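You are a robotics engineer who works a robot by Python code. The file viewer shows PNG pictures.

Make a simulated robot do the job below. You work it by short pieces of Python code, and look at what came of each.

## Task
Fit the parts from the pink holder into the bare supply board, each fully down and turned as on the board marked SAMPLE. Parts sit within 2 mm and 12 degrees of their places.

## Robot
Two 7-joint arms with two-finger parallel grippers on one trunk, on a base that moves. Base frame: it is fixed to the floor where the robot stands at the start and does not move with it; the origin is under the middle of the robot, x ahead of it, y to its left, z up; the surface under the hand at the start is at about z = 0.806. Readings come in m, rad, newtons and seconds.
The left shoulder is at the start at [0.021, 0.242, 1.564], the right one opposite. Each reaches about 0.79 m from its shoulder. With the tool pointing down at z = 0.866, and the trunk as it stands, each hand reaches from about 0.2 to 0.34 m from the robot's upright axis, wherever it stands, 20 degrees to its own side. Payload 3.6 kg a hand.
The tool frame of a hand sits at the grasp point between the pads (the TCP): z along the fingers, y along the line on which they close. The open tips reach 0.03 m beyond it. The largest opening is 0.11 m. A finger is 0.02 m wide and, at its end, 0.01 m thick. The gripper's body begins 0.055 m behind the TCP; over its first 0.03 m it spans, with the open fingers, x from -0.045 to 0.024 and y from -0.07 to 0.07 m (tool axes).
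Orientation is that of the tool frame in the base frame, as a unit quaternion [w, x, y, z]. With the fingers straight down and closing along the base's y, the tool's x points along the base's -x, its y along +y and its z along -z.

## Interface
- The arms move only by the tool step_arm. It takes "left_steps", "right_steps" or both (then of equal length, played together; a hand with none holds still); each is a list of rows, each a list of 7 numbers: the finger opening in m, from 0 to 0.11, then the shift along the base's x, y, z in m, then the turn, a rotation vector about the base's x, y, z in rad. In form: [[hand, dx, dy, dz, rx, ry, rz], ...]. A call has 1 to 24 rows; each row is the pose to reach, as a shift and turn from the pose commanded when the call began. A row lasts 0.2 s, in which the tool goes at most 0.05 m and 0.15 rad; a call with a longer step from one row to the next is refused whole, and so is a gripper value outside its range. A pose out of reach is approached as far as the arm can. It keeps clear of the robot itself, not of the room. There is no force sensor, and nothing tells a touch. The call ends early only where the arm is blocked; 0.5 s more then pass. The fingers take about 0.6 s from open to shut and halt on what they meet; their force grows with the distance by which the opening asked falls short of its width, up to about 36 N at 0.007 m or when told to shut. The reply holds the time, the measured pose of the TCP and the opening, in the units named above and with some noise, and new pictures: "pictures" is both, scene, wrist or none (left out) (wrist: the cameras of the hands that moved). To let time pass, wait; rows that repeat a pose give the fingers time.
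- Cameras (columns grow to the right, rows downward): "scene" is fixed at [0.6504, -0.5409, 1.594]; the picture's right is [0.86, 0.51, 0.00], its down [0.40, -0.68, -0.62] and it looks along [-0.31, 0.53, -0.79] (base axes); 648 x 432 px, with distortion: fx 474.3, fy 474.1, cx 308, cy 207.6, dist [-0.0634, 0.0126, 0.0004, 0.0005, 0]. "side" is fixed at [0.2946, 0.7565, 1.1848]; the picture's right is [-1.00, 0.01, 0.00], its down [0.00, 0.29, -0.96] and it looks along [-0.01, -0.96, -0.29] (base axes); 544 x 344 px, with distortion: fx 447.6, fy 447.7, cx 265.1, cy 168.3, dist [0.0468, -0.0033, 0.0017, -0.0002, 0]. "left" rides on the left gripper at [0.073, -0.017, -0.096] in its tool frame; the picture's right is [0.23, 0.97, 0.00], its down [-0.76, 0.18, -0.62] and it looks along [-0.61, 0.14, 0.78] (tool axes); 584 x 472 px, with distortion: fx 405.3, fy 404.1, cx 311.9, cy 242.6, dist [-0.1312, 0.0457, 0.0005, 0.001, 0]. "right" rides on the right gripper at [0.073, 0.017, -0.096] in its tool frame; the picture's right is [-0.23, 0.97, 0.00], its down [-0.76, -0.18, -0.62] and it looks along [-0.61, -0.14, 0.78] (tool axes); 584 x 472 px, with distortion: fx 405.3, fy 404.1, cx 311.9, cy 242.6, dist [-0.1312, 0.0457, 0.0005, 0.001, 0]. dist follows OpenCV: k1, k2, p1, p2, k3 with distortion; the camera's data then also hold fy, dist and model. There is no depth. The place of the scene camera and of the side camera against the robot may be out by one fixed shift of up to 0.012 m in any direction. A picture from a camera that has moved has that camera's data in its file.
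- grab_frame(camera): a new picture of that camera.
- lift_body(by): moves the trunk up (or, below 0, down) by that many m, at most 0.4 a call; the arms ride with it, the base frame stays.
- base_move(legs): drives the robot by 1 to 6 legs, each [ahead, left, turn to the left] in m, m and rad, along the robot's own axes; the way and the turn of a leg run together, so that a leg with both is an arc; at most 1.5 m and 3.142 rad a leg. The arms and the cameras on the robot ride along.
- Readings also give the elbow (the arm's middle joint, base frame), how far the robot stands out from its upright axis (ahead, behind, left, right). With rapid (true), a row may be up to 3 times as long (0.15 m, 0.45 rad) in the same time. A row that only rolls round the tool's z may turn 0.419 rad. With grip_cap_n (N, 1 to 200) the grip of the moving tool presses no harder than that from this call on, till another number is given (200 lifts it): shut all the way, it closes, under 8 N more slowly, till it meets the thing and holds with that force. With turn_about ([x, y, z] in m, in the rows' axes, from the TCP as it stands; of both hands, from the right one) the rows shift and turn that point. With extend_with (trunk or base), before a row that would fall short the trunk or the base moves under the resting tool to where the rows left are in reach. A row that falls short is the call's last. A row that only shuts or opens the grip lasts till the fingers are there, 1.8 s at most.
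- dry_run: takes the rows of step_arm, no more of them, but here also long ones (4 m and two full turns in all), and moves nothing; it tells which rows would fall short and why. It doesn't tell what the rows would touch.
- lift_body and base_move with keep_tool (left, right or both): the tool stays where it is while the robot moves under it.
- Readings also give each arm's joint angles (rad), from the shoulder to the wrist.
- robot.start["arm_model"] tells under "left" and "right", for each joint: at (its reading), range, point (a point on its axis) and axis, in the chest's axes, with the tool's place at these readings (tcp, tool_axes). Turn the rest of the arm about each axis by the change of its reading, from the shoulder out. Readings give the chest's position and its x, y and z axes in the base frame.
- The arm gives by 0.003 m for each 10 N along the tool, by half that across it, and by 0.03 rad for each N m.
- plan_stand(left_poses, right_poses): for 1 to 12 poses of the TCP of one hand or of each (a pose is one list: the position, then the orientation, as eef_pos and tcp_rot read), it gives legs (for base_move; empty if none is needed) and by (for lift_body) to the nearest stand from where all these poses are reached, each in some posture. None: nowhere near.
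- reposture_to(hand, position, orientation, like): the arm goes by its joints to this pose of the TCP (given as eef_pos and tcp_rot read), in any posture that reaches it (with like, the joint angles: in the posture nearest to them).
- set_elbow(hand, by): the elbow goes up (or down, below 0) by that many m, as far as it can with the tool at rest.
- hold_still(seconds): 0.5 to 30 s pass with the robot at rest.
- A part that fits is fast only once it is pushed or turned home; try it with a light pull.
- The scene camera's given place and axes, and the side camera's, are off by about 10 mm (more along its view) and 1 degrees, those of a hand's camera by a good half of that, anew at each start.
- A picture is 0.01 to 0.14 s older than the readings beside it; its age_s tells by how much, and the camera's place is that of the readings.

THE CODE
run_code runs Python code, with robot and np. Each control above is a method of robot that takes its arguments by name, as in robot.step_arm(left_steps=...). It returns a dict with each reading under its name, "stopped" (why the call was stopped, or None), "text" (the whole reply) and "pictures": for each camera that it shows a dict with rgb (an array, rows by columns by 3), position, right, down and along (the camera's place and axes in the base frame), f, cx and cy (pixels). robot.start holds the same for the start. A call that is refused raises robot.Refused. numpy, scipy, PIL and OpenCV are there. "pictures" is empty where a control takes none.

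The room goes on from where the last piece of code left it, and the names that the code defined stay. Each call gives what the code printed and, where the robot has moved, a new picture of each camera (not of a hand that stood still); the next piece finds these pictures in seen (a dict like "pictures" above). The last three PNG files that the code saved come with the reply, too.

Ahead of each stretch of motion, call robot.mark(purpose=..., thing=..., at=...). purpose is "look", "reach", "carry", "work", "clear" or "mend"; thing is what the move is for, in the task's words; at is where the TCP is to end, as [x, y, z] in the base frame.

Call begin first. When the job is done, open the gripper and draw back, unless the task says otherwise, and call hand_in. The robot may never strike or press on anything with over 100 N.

Request:
begin()

```text
The code runs in /workdir/runs/start0.
t: 0.0
left_eef_pos: [0.3885, 0.1342, 1.1251]
left_tcp_rot: [0.0, 0.0, 1.0, 0.0]
left_grip_width: 0.1098
left_joint angles: [0.209, -0.094, -0.243, 1.618, 0.822, -2.334, 1.11]
left_elbow: [0.1095, 0.2013, 1.2647]
right_eef_pos: [0.3728, -0.1768, 1.1402]
right_tcp_rot: [0.0, 0.001, 1.0, 0.0]
right_grip_width: 0.1101
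right_joint angles: [0.97, 0.686, -1.55, 1.766, -2.573, 1.571, -2.459]
right_elbow: [0.236, -0.417, 1.4171]
trunk travel left (down, up): [-0.677, 0.086]
robot x, y, heading: [-0.0014, 0.0046, 0.001]
stands out: [0.446, 0.281, 0.3, 0.481]
chest position: [0.001, 0.0001, 1.564]
chest axes: [[1.0, 0.0, -0.0022], [0.0, 1.0, 0.0001], [0.0022, -0.0001, 1.0]]
at 0 s; pictures: scene, right, left, side
```

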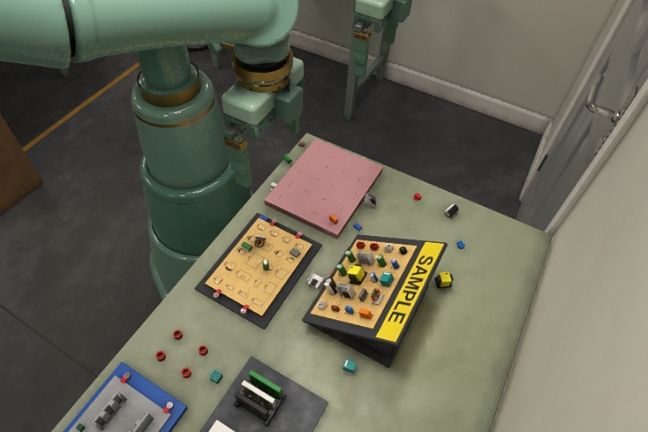

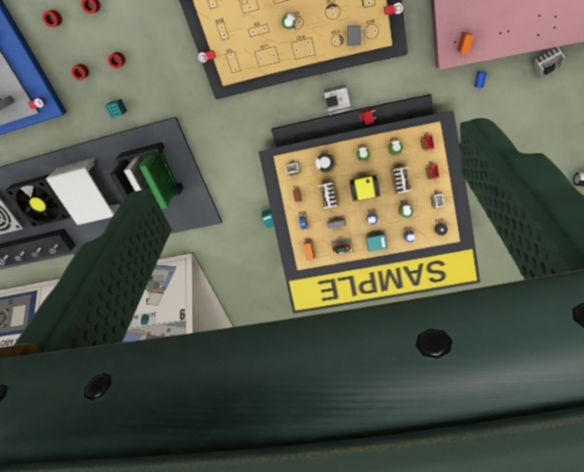

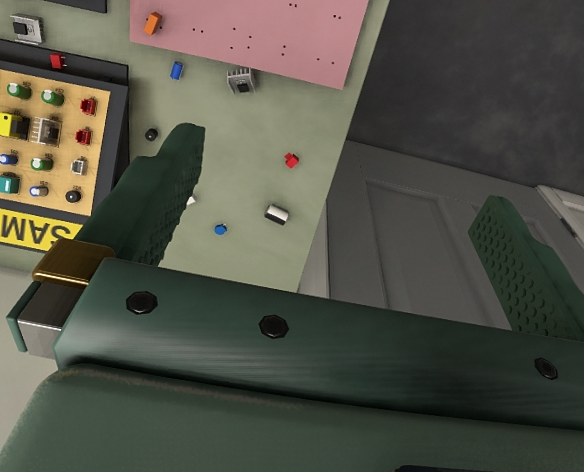

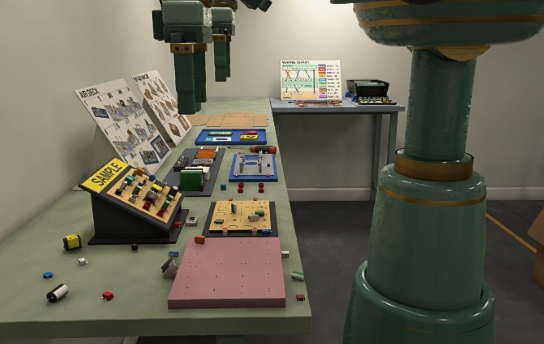

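```python
import numpy as np, cv2
from PIL import Image
print(robot.start.keys())
P=robot.start['pictures']
for k,v in P.items():
    print(k,{a:(b if a!='rgb' else b.shape) for a,b in v.items()})
def crop(img,box,s,name):
    x0,y0,x1,y1=box
    c=cv2.resize(img[y0:y1,x0:x1],None,fx=s,fy=s,interpolation=cv2.INTER_CUBIC)
    Image.fromarray(c).save(name)
crop(P['scene']['rgb'],(180,120,480,380),4,'a.png')
crop(P['right']['rgb'],(170,0,584,320),3,'b.png')
crop(P['side']['rgb'],(30,140,330,330),4,'c.png')
print(robot.start['arm_model'])
```

```text
dict_keys(['stopped', 'text', 't', 'left_eef_pos', 'left_tcp_rot', 'left_grip_width', 'left_joint angles', 'left_elbow', 'right_eef_pos', 'right_tcp_rot', 'right_grip_width', 'right_joint angles', 'right_elbow', 'trunk travel left (down, up)', 'robot x, y, heading', 'stands out', 'chest position', 'chest axes', 'pictures', 'arm_model'])
scene {'position': array([ 0.6504, -0.5409,  1.594 ]), 'right': array([0.8625, 0.5061, 0.    ]), 'down': array([ 0.3978, -0.6778, -0.6183]), 'along': array([-0.313 ,  0.5333, -0.7859]), 'f': 474.3, 'cx': 308.0, 'cy': 207.6, 'fy': 474.1, 'dist': array([-0.0634,  0.0126,  0.0004,  0.0005,  0.    ]), 'model': 'radial', 'age_s': 0.018, 'rgb': (432, 648, 3)}
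right {'position': array([ 0.2983, -0.1592,  1.2349]), 'right': array([0.228 , 0.9737, 0.001 ]), 'down': array([ 0.7617, -0.1789,  0.6228]), 'along': array([ 0.6066, -0.1412, -0.7824]), 'f': 405.3, 'cx': 311.9, 'cy': 242.6, 'fy': 404.1, 'dist': array([-0.1312,  0.0457,  0.0005,  0.001 ,  0.    ]), 'model': 'radial', 'age_s': 0.044, 'rgb': (472, 584, 3)}
left {'position': array([0.3174, 0.1194, 1.2205]), 'right': array([-2.276e-01,  9.737e-01,  5.000e-04]), 'down': array([0.762 , 0.1778, 0.6228]), 'along': array([ 0.6063,  0.1422, -0.7824]), 'f': 405.3, 'cx': 311.9, 'cy': 242.6, 'fy': 404.1, 'dist': array([-0.1312,  0.0457,  0.0005,  0.001 ,  0.    ]), 'model': 'radial', 'age_s': 0.03, 'rgb': (472, 584, 3)}
side {'position': array([0.2946, 0.7565, 1.1848]), 'right': array([-0.9999,  0.0149,  0.    ]), 'down': array([ 0.0043,  0.2871, -0.9579]), 'along': array([-0.0143, -0.9578, -0.2872]), 'f': 447.6, 'cx': 265.1, 'cy': 168.3, 'fy': 447.7, 'dist': array([ 0.0468, -0.0033,  0.0017, -0.0002,  0.    ]), 'model': 'radial', 'age_s': 0.043, 'rgb': (344, 544, 3)}
{'left': {'at': [0.20961, -0.0946, -0.24295, 1.6174, 0.8217, -2.33333, 1.10968], 'range': [[-1.15192, 2.96706], [-0.40143, 2.56563], [-2.56563, 2.56563], [0.03491, 2.51327], [-2.86234, 2.86234], [-2.86234, 2.86234], [-3.00197, 3.00197]], 'point': [[0.0195, 0.1738, 0.0002], [0.0195, 0.2418, 0.0002], [0.0389, 0.233, -0.0909], [0.1117, 0.2054, -0.297], [0.2051, 0.1806, -0.3002], [0.388, 0.1346, -0.2474], [0.3881, 0.1347, -0.3024]], 'axis': [[0.0, -1.0, 0.0001], [0.978, 0.0, 0.2084], [-0.2075, 0.0945, 0.9737], [-0.2544, -0.9663, 0.0396], [-0.9339, 0.2349, -0.2697], [-0.7765, -0.3854, 0.4985], [-0.0021, -0.0001, 1.0]], 'slides': [False, False, False, False, False, False, False], 'tcp': [0.3884, 0.1347, -0.4374], 'tool_axes':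 [[-1.0, -0.0001, -0.0021], [-0.0001, 1.0, 0.0001], [0.0021, 0.0001, -1.0]]}, 'right': {'at': [0.97023, 0.68539, -1.55038, 1.76558, -2.57314, 1.57062, -2.45952], 'range': [[-1.15192, 2.96706], [-0.40143, 2.56563], [-2.56563, 2.56563], [0.03491, 2.51327], [-2.86234, 2.86234], [-2.86234, 2.86234], [-3.00197, 3.00197]], 'point': [[0.0195, -0.1736, 0.0003], [0.0195, -0.2416, 0.0003], [0.0793, -0.3008, -0.0406], [0.2344, -0.4165, -0.1461], [0.2925, -0.349, -0.1835], [0.3709, -0.1763, -0.2324], [0.371, -0.1763, -0.2874]], 'axis': [[0.0, -1.0, 0.0001], [-0.5648, -0.0001, -0.8252], [0.6389, -0.633, -0.4372], [0.554, -0.0158, 0.8324], [0.4, 0.8819, -0.2495], [-0.5445, 0.6723, -0.5016], [0.0023, -0.0002, -1.0]], 'slides': [False, False, False, False, False, False, False], 'tcp': [0.3713, -0.1763, -0.4224], 'tool_axes': [[-1.0, 0.0003, -0.0023], [0.0003, 1.0, -0.0002], [0.0023, -0.0002, -1.0]]}}
at 0 s; pictures: a.png, b.png, c.png
```

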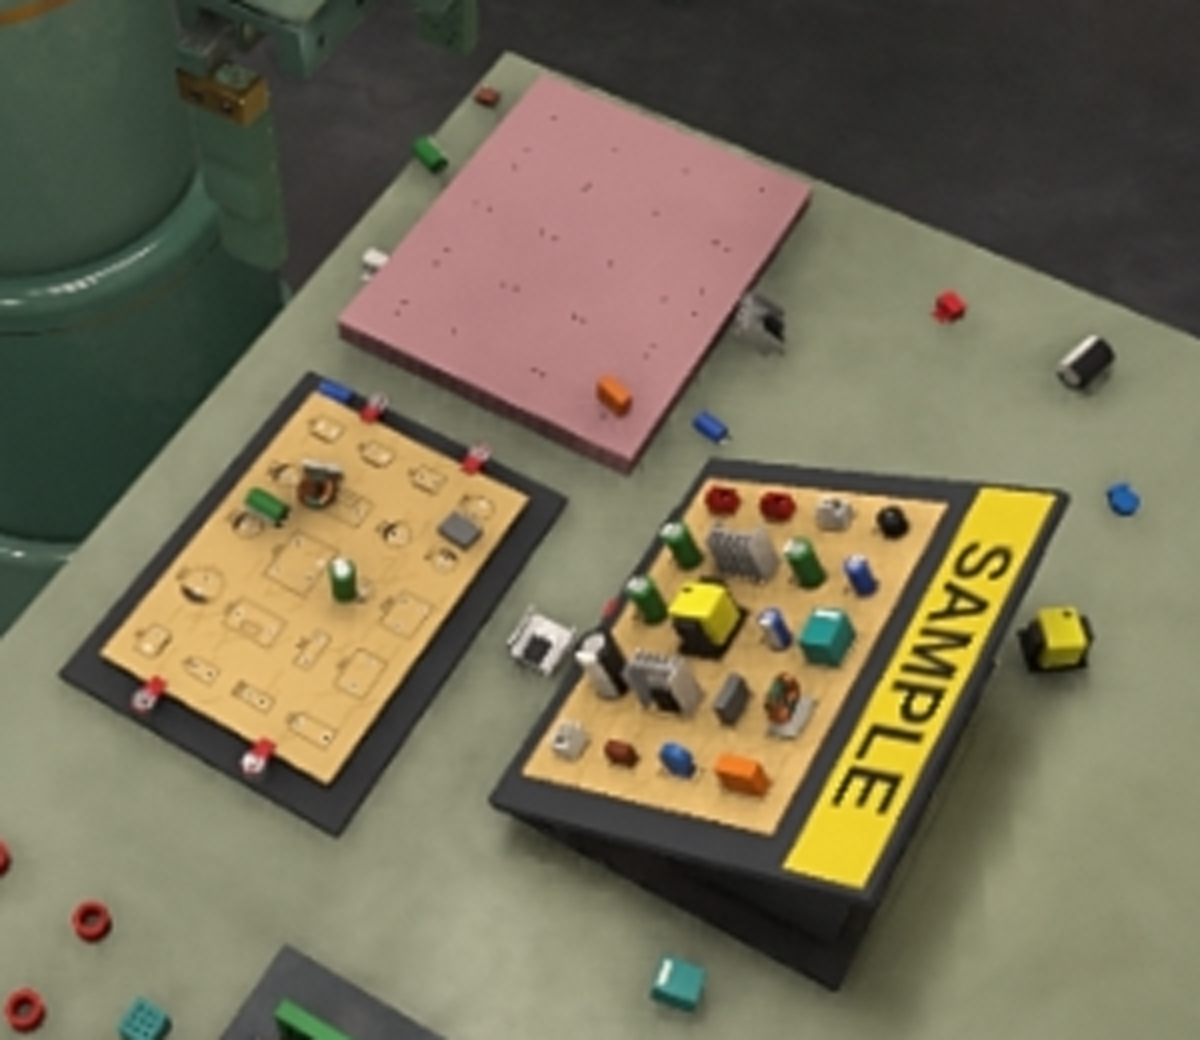

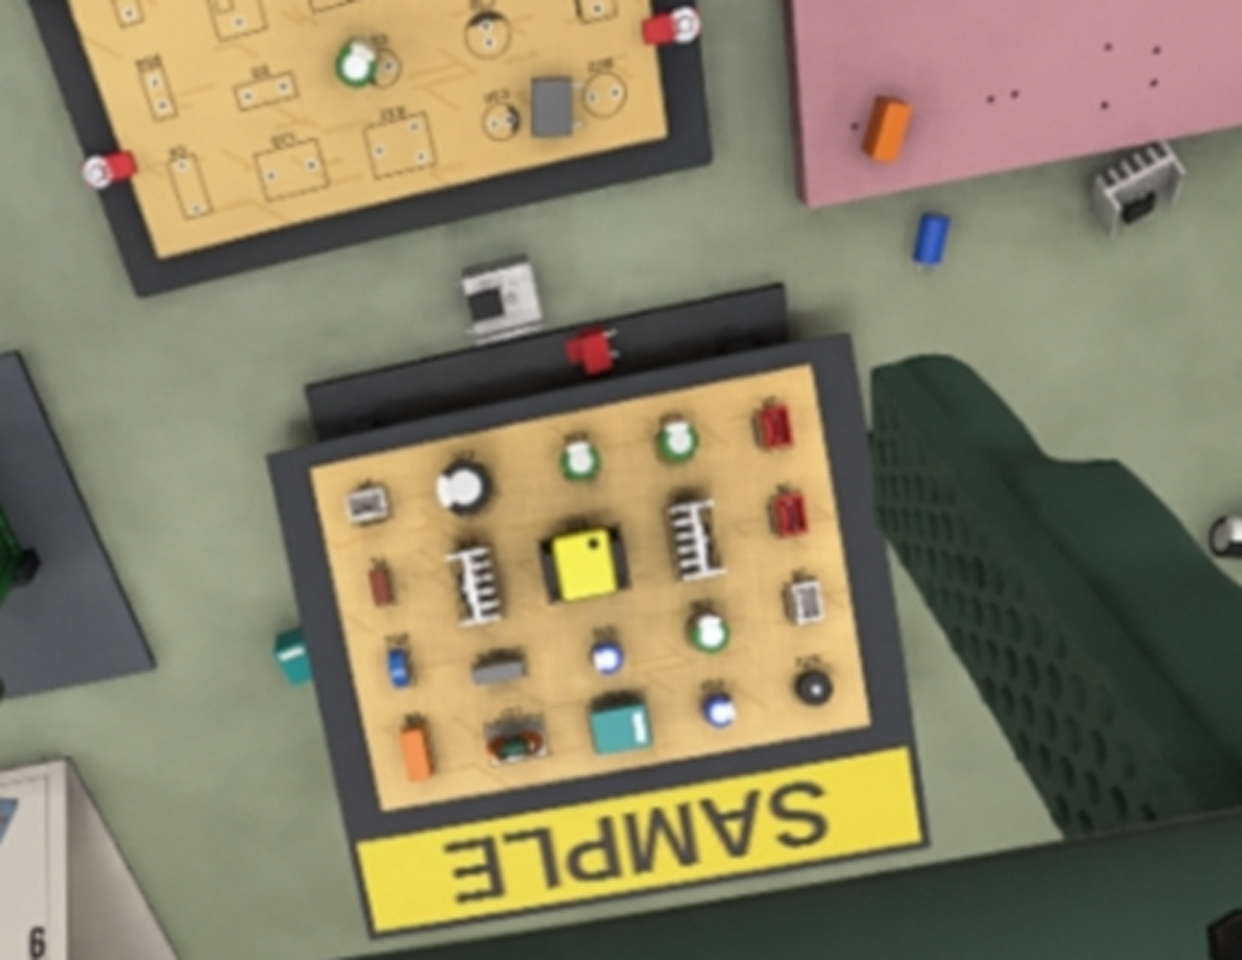

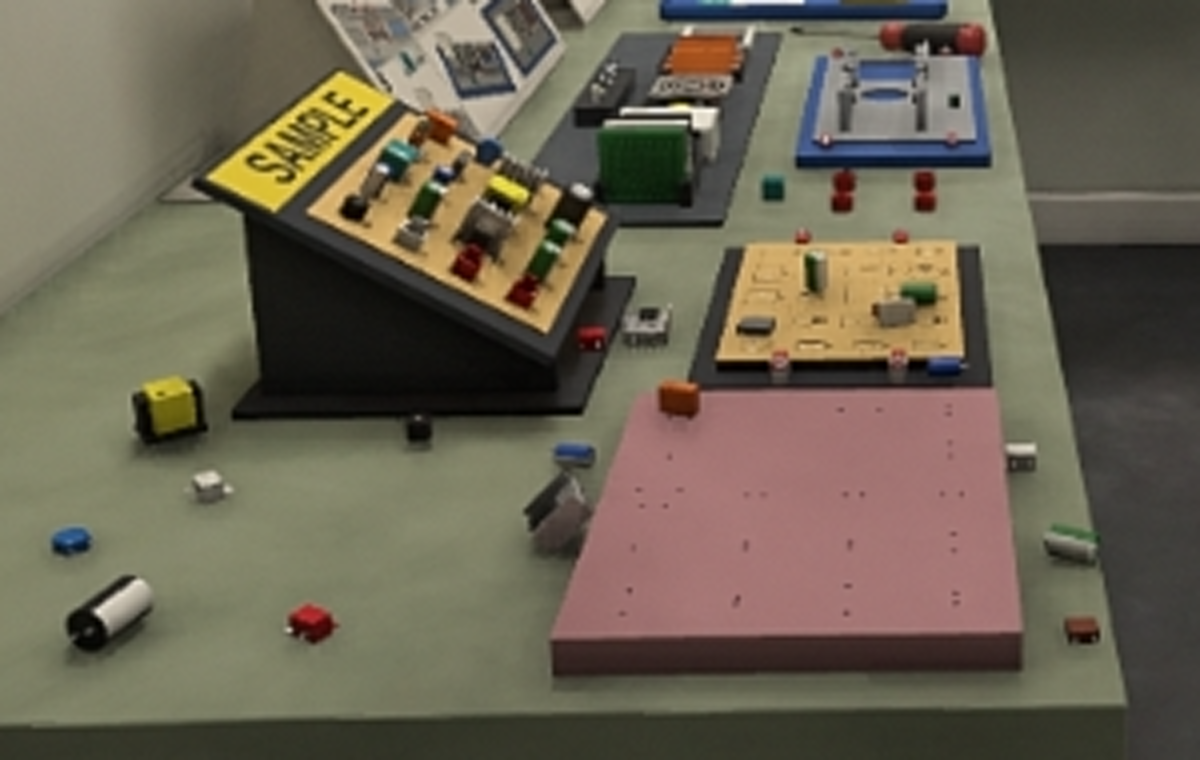

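```python
r=robot.grab_frame(camera='scene')
print(r.keys()); print(r['text'])
G={}
for c in ['scene','side','left','right']:
    G[c]=robot.grab_frame(camera=c)['pictures'][c]
crop(G['scene']['rgb'],(180,120,480,380),4,'a.png')
crop(G['left']['rgb'],(0,0,400,300),3,'b.png')
crop(G['side']['rgb'],(30,140,330,330),4,'c.png')
```

```text
dict_keys(['stopped', 'text', 'taken', 'pictures'])
taken
at 0 s; pictures: a.png, b.png, c.png
```

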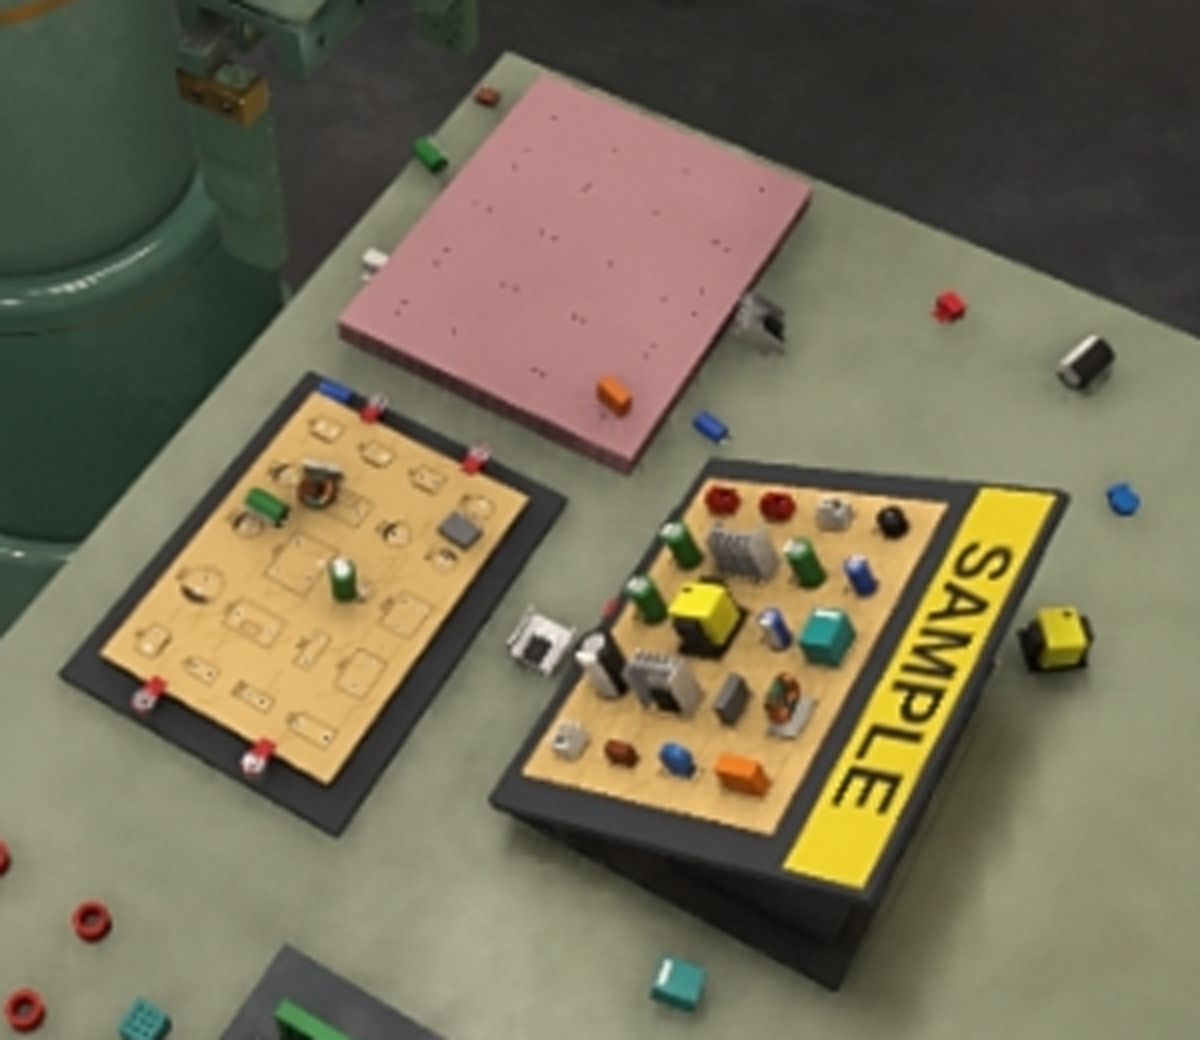

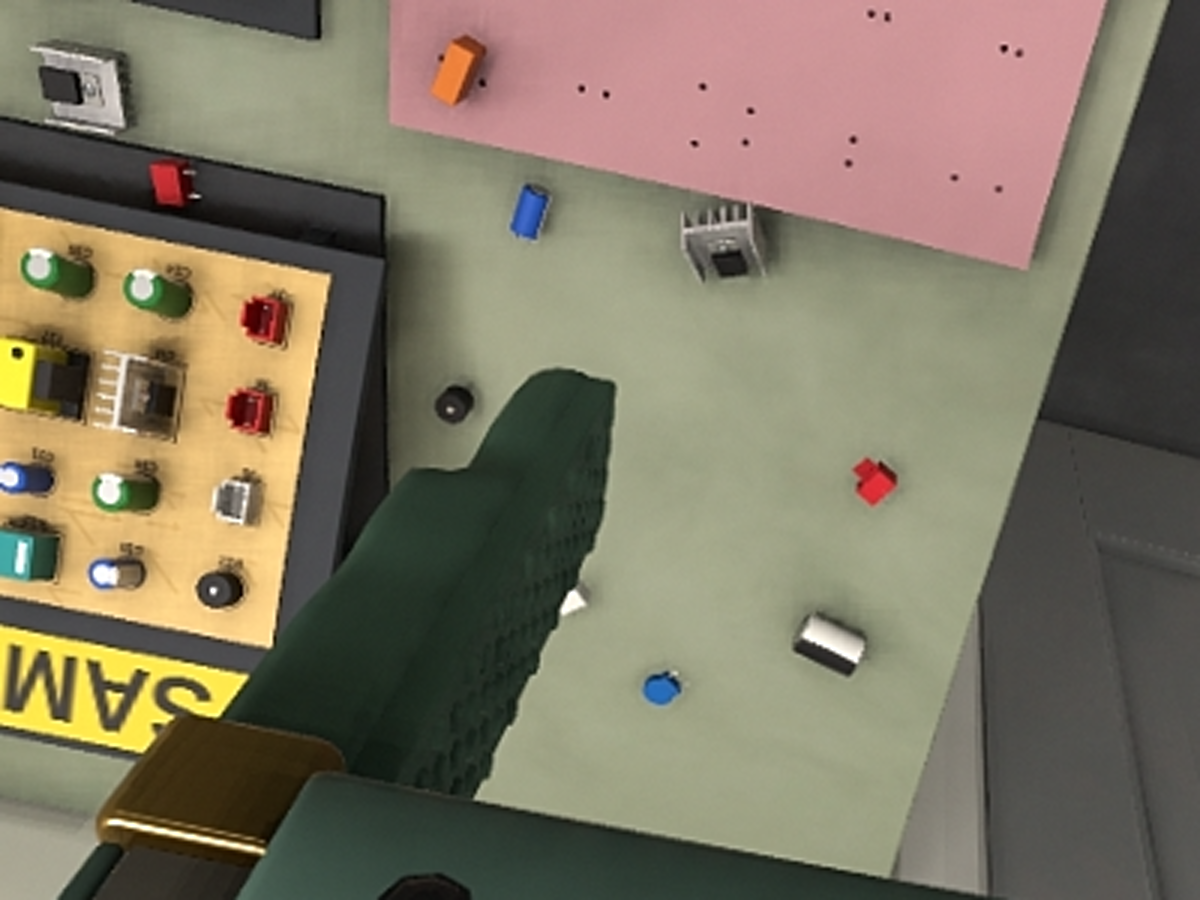

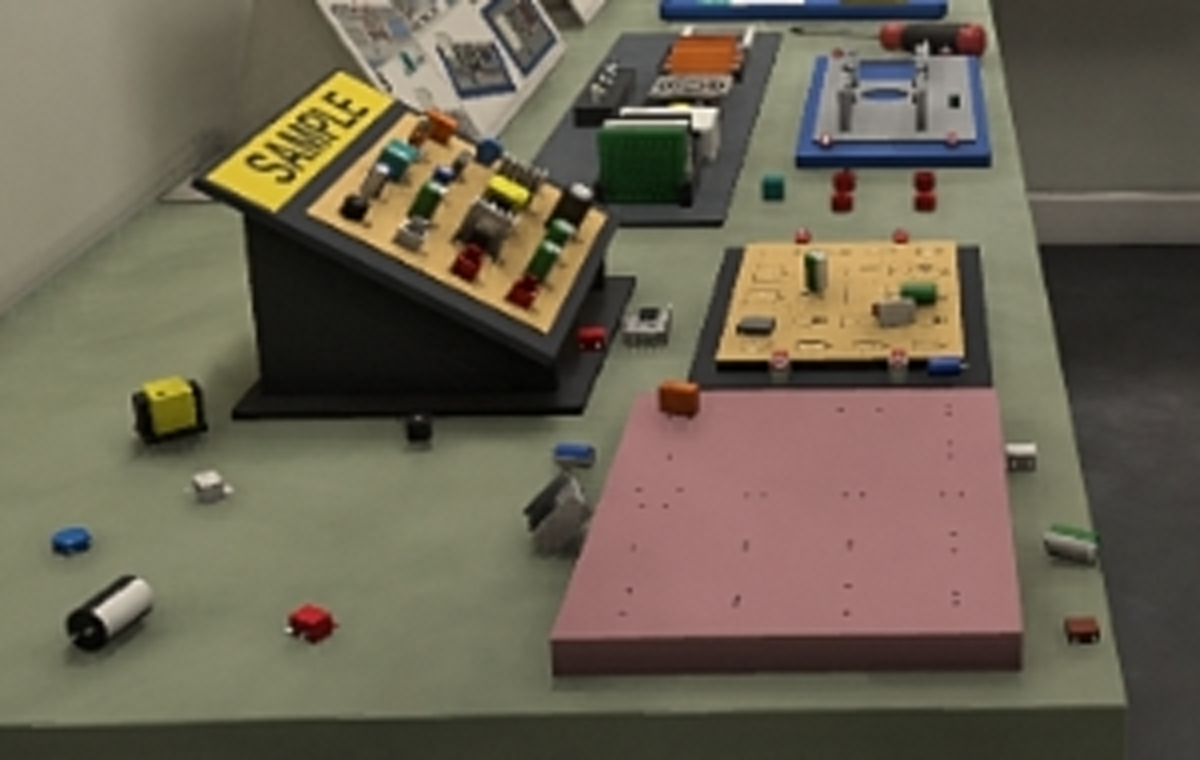

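```python
import time, os
print(os.getcwd(), os.cpu_count())
from scipy.spatial.transform import Rotation as Rot
from scipy.optimize import least_squares
np.set_printoptions(precision=4,suppress=True,linewidth=160)
def camK(c): return np.array([[c['f'],0,c['cx']],[0,c['fy'],c['cy']],[0,0,1.]])
def camR(c):
    R=np.array([c['right'],c['down'],c['along']]).T
    u,_,vt=np.linalg.svd(R); return u@vt
def ray(c,uv):
    uv=np.array(uv,float).reshape(-1,1,2)
    n=cv2.undistortPointsIter(uv,camK(c),np.array(c['dist'],float),None,None,(cv2.TERM_CRITERIA_COUNT|cv2.TERM_CRITERIA_EPS,50,1e-10)).reshape(-1,2)
    d=np.c_[n,np.ones(len(n))]@camR(c).T
    return d/np.linalg.norm(d,axis=1,keepdims=True)
def proj(c,X):
    X=np.array(X,float).reshape(-1,3)
    p=(X-c['position'])@camR(c)
    x=p[:,0]/p[:,2];y=p[:,1]/p[:,2];k1,k2,p1,p2,k3=c['dist']
    r2=x*x+y*y;f=1+k1*r2+k2*r2**2+k3*r2**3
    xd=x*f+2*p1*x*y+p2*(r2+2*x*x);yd=y*f+p1*(r2+2*y*y)+2*p2*x*y
    return np.c_[c['f']*xd+c['cx'],c['fy']*yd+c['cy']]
def onz(c,uv,z):
    d=ray(c,uv);t=(z-c['position'][2])/d[:,2]
    return c['position']+d*t[:,None]
def tri(obs):
    A=np.zeros((3,3));b=np.zeros(3)
    for c,uv in obs:
        d=ray(c,uv)[0];M=np.eye(3)-np.outer(d,d);A+=M;b+=M@c['position']
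    X=np.linalg.solve(A,b)
    return X,[np.round(proj(c,X)[0]-uv,1) for c,uv in obs]
def avg(cam,n=8):
    fs=[robot.grab_frame(camera=cam)['pictures'][cam] for _ in range(n)]
    c=dict(fs[0]);c['rgb']=np.mean([f['rgb'].astype(np.float32) for f in fs],0).round().astype(np.uint8)
    for k in ['position','right','down','along']: c[k]=np.mean([f[k] for f in fs],0)
    c['all']=fs
    return c
t0=time.time()
A0={k:avg(k) for k in ['scene','side','left','right']}
print(time.time()-t0)
for k in A0:
    fs=A0[k]['all'];print(k,np.std([f['rgb'].astype(float) for f in fs],0).mean(),np.std([f['position'] for f in fs],0),np.std([f['along'] for f in fs],0))
def ortho(c,x0,x1,y0,y1,z,res,img=None):
    # picture: up = +x, left = +y
    xs=np.arange(x1,x0,-res);ys=np.arange(y1,y0,-res)
    X,Y=np.meshgrid(xs,ys,indexing='ij')
    uv=proj(c,np.c_[X.ravel(),Y.ravel(),np.full(X.size,z)]).reshape(X.shape+(2,)).astype(np.float32)
    return cv2.remap(c['rgb'] if img is None else img,uv[...,0],uv[...,1],cv2.INTER_CUBIC)
def grid(im,x1,y1,res,step=0.05,x0=None,y0=None):
    im=im.copy();H,W=im.shape[:2]
    for x in np.arange(np.floor(x1/step)*step,x1-H*res,-step):
        r=int(round((x1-x)/res));cv2.line(im,(0,r),(12,r),(255,255,0),1);cv2.putText(im,'%.3f'%x,(14,r+4),0,0.4,(255,255,0),1)
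        for y in np.arange(np.floor(y1/step)*step,y1-W*res,-step):
            cc=int(round((y1-y)/res));cv2.drawMarker(im,(cc,r),(0,255,255),cv2.MARKER_CROSS,5,1)
    for y in np.arange(np.floor(y1/step)*step,y1-W*res,-step):
        cc=int(round((y1-y)/res));cv2.line(im,(cc,0),(cc,12),(255,255,0),1);cv2.putText(im,'%.3f'%y,(cc-18,24),0,0.4,(255,255,0),1)
    return im
Image.fromarray(grid(ortho(A0['scene'],0.15,0.75,-0.45,0.3,0.812,0.0006),0.75,0.3,0.0006)).save('a.png')
```

```text
/workdir/runs/start0 2
11.93390154838562
scene 0.6905294024450495 [0. 0. 0.] [0. 0. 0.]
side 0.6903892924544833 [0. 0. 0.] [0. 0. 0.]
left 5.290980066332698 [0. 0. 0.] [0. 0. 0.]
right 4.1890723619161765 [0. 0. 0.] [0. 0. 0.]
at 0 s; pictures: a.png
```

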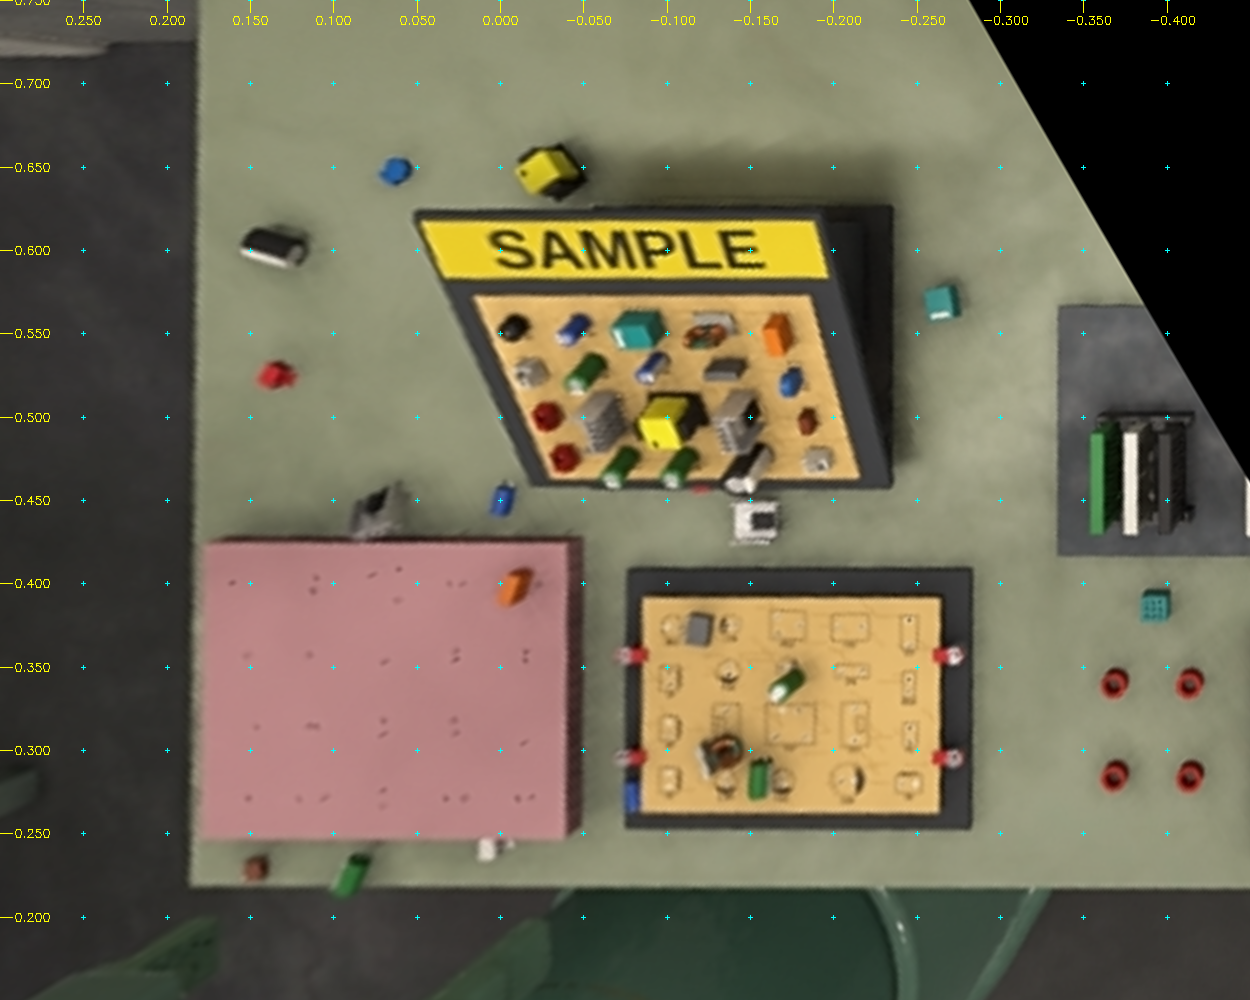

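```python
for k in ['left','right']:
    fs=A0[k]['all'];print(k,[np.round(f['rgb'].mean(),1) for f in fs],[f['age_s'] for f in fs])
crop(A0['right']['rgb'],(265,110,475,285),6,'a.png')
crop(A0['left']['rgb'],(0,0,320,250),4,'b.png')
crop(A0['scene']['rgb'],(300,230,430,340),9,'c.png')
```

```text
left [np.float64(82.8), np.float64(80.8), np.float64(76.0), np.float64(75.8), np.float64(81.9), np.float64(91.2), np.float64(89.2), np.float64(79.3)] [0.03, 0.03, 0.03, 0.03, 0.03, 0.03, 0.03, 0.03]
right [np.float64(94.4), np.float64(86.2), np.float64(93.9), np.float64(88.7), np.float64(99.7), np.float64(92.9), np.float64(87.4), np.float64(90.5)] [0.044, 0.044, 0.044, 0.044, 0.044, 0.044, 0.044, 0.044]
at 0 s; pictures: a.png, b.png, c.png
```

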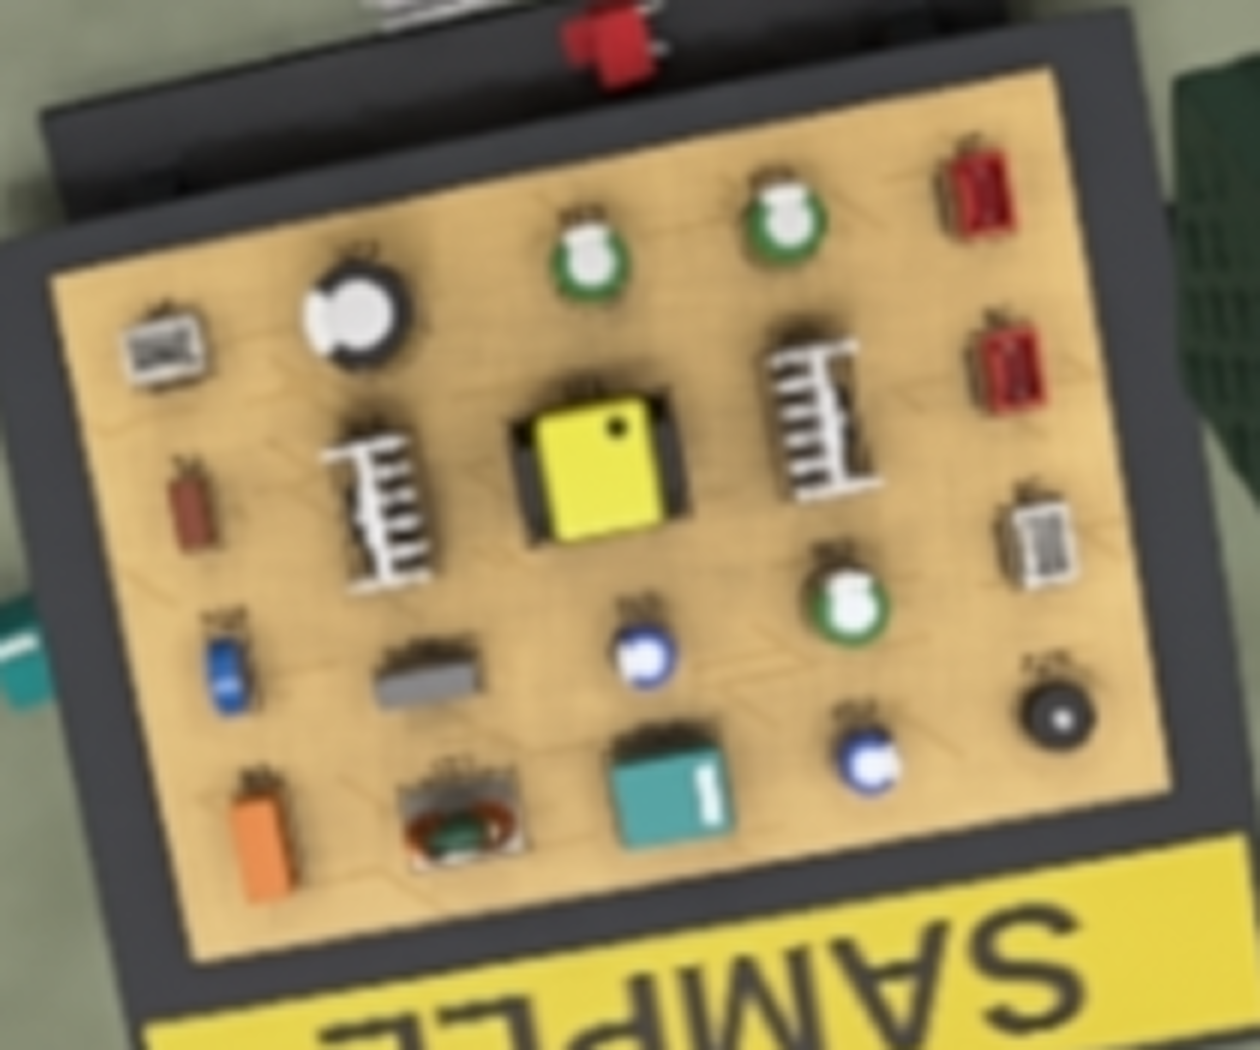

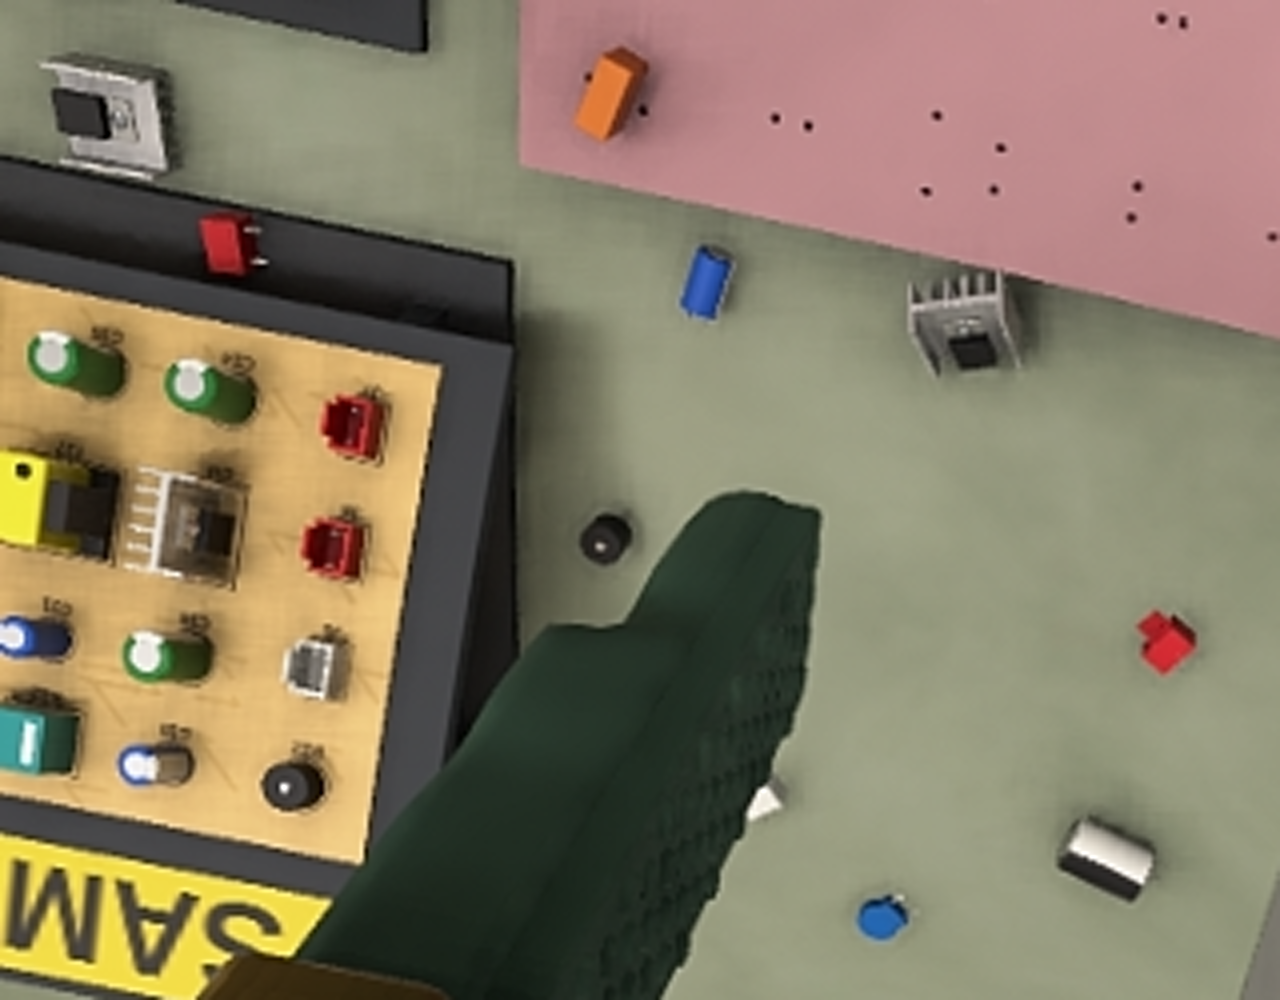

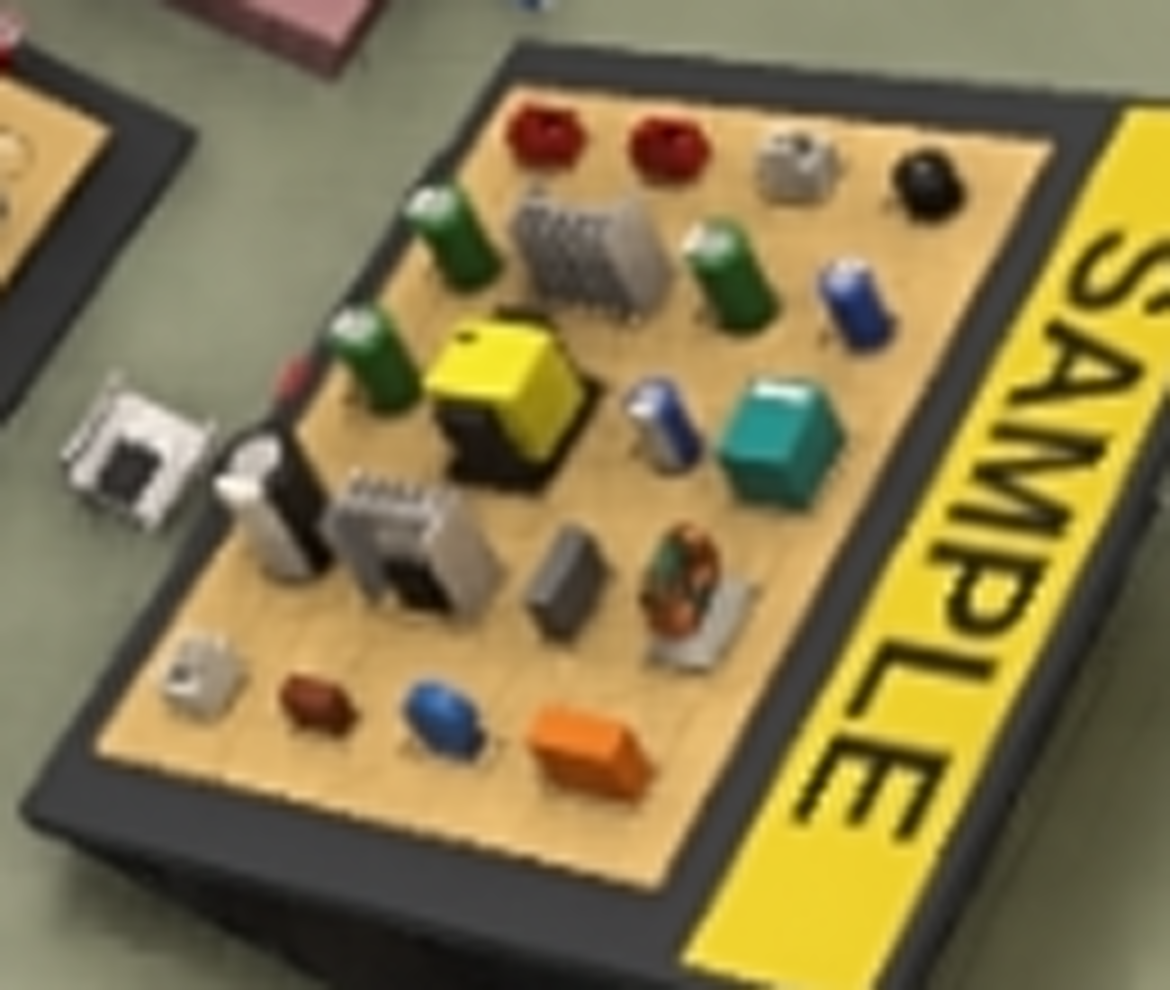

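```python
print({k:v for k,v in robot.start.items() if k not in('pictures','arm_model','text')})
print([m for m in dir(robot) if not m.startswith('_')])
RS=[robot.hold_still(seconds=0.5) for _ in range(4)]
for r in RS: print({k:v for k,v in r.items() if k not in('pictures','text')})
print(RS[0]['text'])
for c in ['left','right']:
    p=robot.grab_frame(camera=c)['pictures'][c];print(p['position'],p['along'],p['right'])
```

```text
{'stopped': None, 't': 0.0, 'left_eef_pos': [0.3885, 0.1342, 1.1251], 'left_tcp_rot': [0.0, 0.0, 1.0, 0.0], 'left_grip_width': 0.1098, 'left_joint angles': [0.209, -0.094, -0.243, 1.618, 0.822, -2.334, 1.11], 'left_elbow': [0.1095, 0.2013, 1.2647], 'right_eef_pos': [0.3728, -0.1768, 1.1402], 'right_tcp_rot': [0.0, 0.001, 1.0, 0.0], 'right_grip_width': 0.1101, 'right_joint angles': [0.97, 0.686, -1.55, 1.766, -2.573, 1.571, -2.459], 'right_elbow': [0.236, -0.417, 1.4171], 'trunk travel left (down, up)': [-0.677, 0.086], 'robot x, y, heading': [-0.0014, 0.0046, 0.001], 'stands out': [0.446, 0.281, 0.3, 0.481], 'chest position': [0.001, 0.0001, 1.564], 'chest axes': [[1.0, 0.0, -0.0022], [0.0, 1.0, 0.0001], [0.0022, -0.0001, 1.0]]}
['Refused', 'start']
{'stopped': None, 't': 0.5, 'left_eef_pos': [0.3885, 0.1343, 1.125], 'left_tcp_rot': [0.0, 0.0, 1.0, 0.0], 'left_grip_width': 0.1098, 'left_joint angles': [0.209, -0.094, -0.243, 1.618, 0.822, -2.334, 1.11], 'left_elbow': [0.1095, 0.2013, 1.2647], 'right_eef_pos': [0.3728, -0.1768, 1.1402], 'right_tcp_rot': [0.0, 0.001, 1.0, 0.0], 'right_grip_width': 0.1101, 'right_joint angles': [0.97, 0.686, -1.55, 1.766, -2.573, 1.571, -2.459], 'right_elbow': [0.236, -0.417, 1.4171], 'trunk travel left (down, up)': [-0.677, 0.086], 'robot x, y, heading': [-0.0014, 0.0046, 0.001], 'stands out': [0.446, 0.281, 0.3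, 0.481], 'chest position': [0.001, 0.0001, 1.564], 'chest axes': [[1.0, 0.0, -0.0022], [0.0, 1.0, 0.0001], [0.0022, -0.0001, 1.0]]}
{'stopped': None, 't': 1.0, 'left_eef_pos': [0.3885, 0.1342, 1.1251], 'left_tcp_rot': [0.0, 0.0, 1.0, 0.0], 'left_grip_width': 0.1098, 'left_joint angles': [0.209, -0.094, -0.243, 1.618, 0.822, -2.334, 1.11], 'left_elbow': [0.1095, 0.2013, 1.2647], 'right_eef_pos': [0.3728, -0.1768, 1.1402], 'right_tcp_rot': [0.0, 0.001, 1.0, 0.0], 'right_grip_width': 0.1101, 'right_joint angles': [0.97, 0.686, -1.55, 1.766, -2.573, 1.571, -2.459], 'right_elbow': [0.236, -0.417, 1.4171], 'trunk travel left (down, up)': [-0.677, 0.086], 'robot x, y, heading': [-0.0014, 0.0046, 0.001], 'stands out': [0.446, 0.281, 0.3, 0.481], 'chest position': [0.001, 0.0001, 1.564], 'chest axes': [[1.0, 0.0, -0.0022], [0.0, 1.0, 0.0001], [0.0022, -0.0001, 1.0]]}
{'stopped': None, 't': 1.5, 'left_eef_pos': [0.3885, 0.1342, 1.1251], 'left_tcp_rot': [0.0, 0.0, 1.0, 0.0], 'left_grip_width': 0.1098, 'left_joint angles': [0.209, -0.094, -0.243, 1.618, 0.822, -2.334, 1.11], 'left_elbow': [0.1095, 0.2013, 1.2647], 'right_eef_pos': [0.3728, -0.1768, 1.1402], 'right_tcp_rot': [0.0, 0.001, 1.0, 0.0], 'right_grip_width': 0.1101, 'right_joint angles': [0.97, 0.686, -1.55, 1.766, -2.573, 1.571, -2.459], 'right_elbow': [0.236, -0.417, 1.4171], 'trunk travel left (down, up)': [-0.677, 0.086], 'robot x, y, heading': [-0.0014, 0.0046, 0.001], 'stands out': [0.446, 0.281, 0.3, 0.481], 'chest position': [0.001, 0.0001, 1.564], 'chest axes': [[1.0, 0.0, -0.0022], [0.0, 1.0, 0.0001], [0.0022, -0.0001, 1.0]]}
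{'stopped': None, 't': 2.0, 'left_eef_pos': [0.3885, 0.1342, 1.1251], 'left_tcp_rot': [0.0, 0.0, 1.0, 0.0], 'left_grip_width': 0.1098, 'left_joint angles': [0.209, -0.094, -0.243, 1.618, 0.822, -2.334, 1.11], 'left_elbow': [0.1095, 0.2013, 1.2647], 'right_eef_pos': [0.3728, -0.1768, 1.1402], 'right_tcp_rot': [0.0, 0.001, 1.0, 0.0], 'right_grip_width': 0.1101, 'right_joint angles': [0.97, 0.686, -1.55, 1.766, -2.573, 1.571, -2.459], 'right_elbow': [0.236, -0.417, 1.4171], 'trunk travel left (down, up)': [-0.677, 0.086], 'robot x, y, heading': [-0.0014, 0.0046, 0.001], 'stands out': [0.446, 0.281, 0.3, 0.481], 'chest position': [0.001, 0.0001, 1.564], 'chest axes': [[1.0, 0.0, -0.0022], [0.0, 1.0, 0.0001], [0.0022, -0.0001, 1.0]]}
t: 0.5
left_eef_pos: [0.3885, 0.1343, 1.125]
left_tcp_rot: [0.0, 0.0, 1.0, 0.0]
left_grip_width: 0.1098
left_joint angles: [0.209, -0.094, -0.243, 1.618, 0.822, -2.334, 1.11]
left_elbow: [0.1095, 0.2013, 1.2647]
right_eef_pos: [0.3728, -0.1768, 1.1402]
right_tcp_rot: [0.0, 0.001, 1.0, 0.0]
right_grip_width: 0.1101
right_joint angles: [0.97, 0.686, -1.55, 1.766, -2.573, 1.571, -2.459]
right_elbow: [0.236, -0.417, 1.4171]
trunk travel left (down, up): [-0.677, 0.086]
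robot x, y, heading: [-0.0014, 0.0046, 0.001]
stands out: [0.446, 0.281, 0.3, 0.481]
chest position: [0.001, 0.0001, 1.564]
chest axes: [[1.0, 0.0, -0.0022], [0.0, 1.0, 0.0001], [0.0022, -0.0001, 1.0]]
[0.3174 0.1194 1.2205] [ 0.6063  0.1422 -0.7824] [-0.2276  0.9737  0.0005]
[ 0.2983 -0.1592  1.2349] [ 0.6066 -0.1412 -0.7824] [0.228  0.9737 0.001 ]
at 2 s; pictures: scene, side
```

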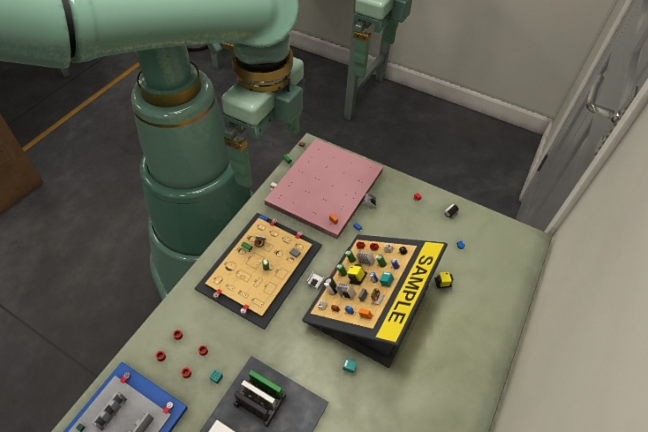

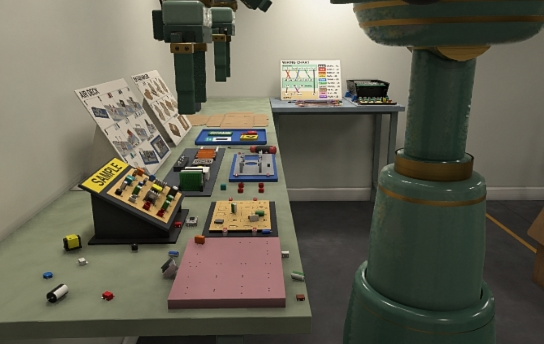

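```python
crop(A0['side']['rgb'],(140,0,290,130),8,'a.png')
crop(A0['scene']['rgb'],(200,0,430,200),5,'b.png')
crop(A0['right']['rgb'],(0,0,584,472),2,'c.png')
```

```text
at 2 s; pictures: a.png, b.png, c.png
```

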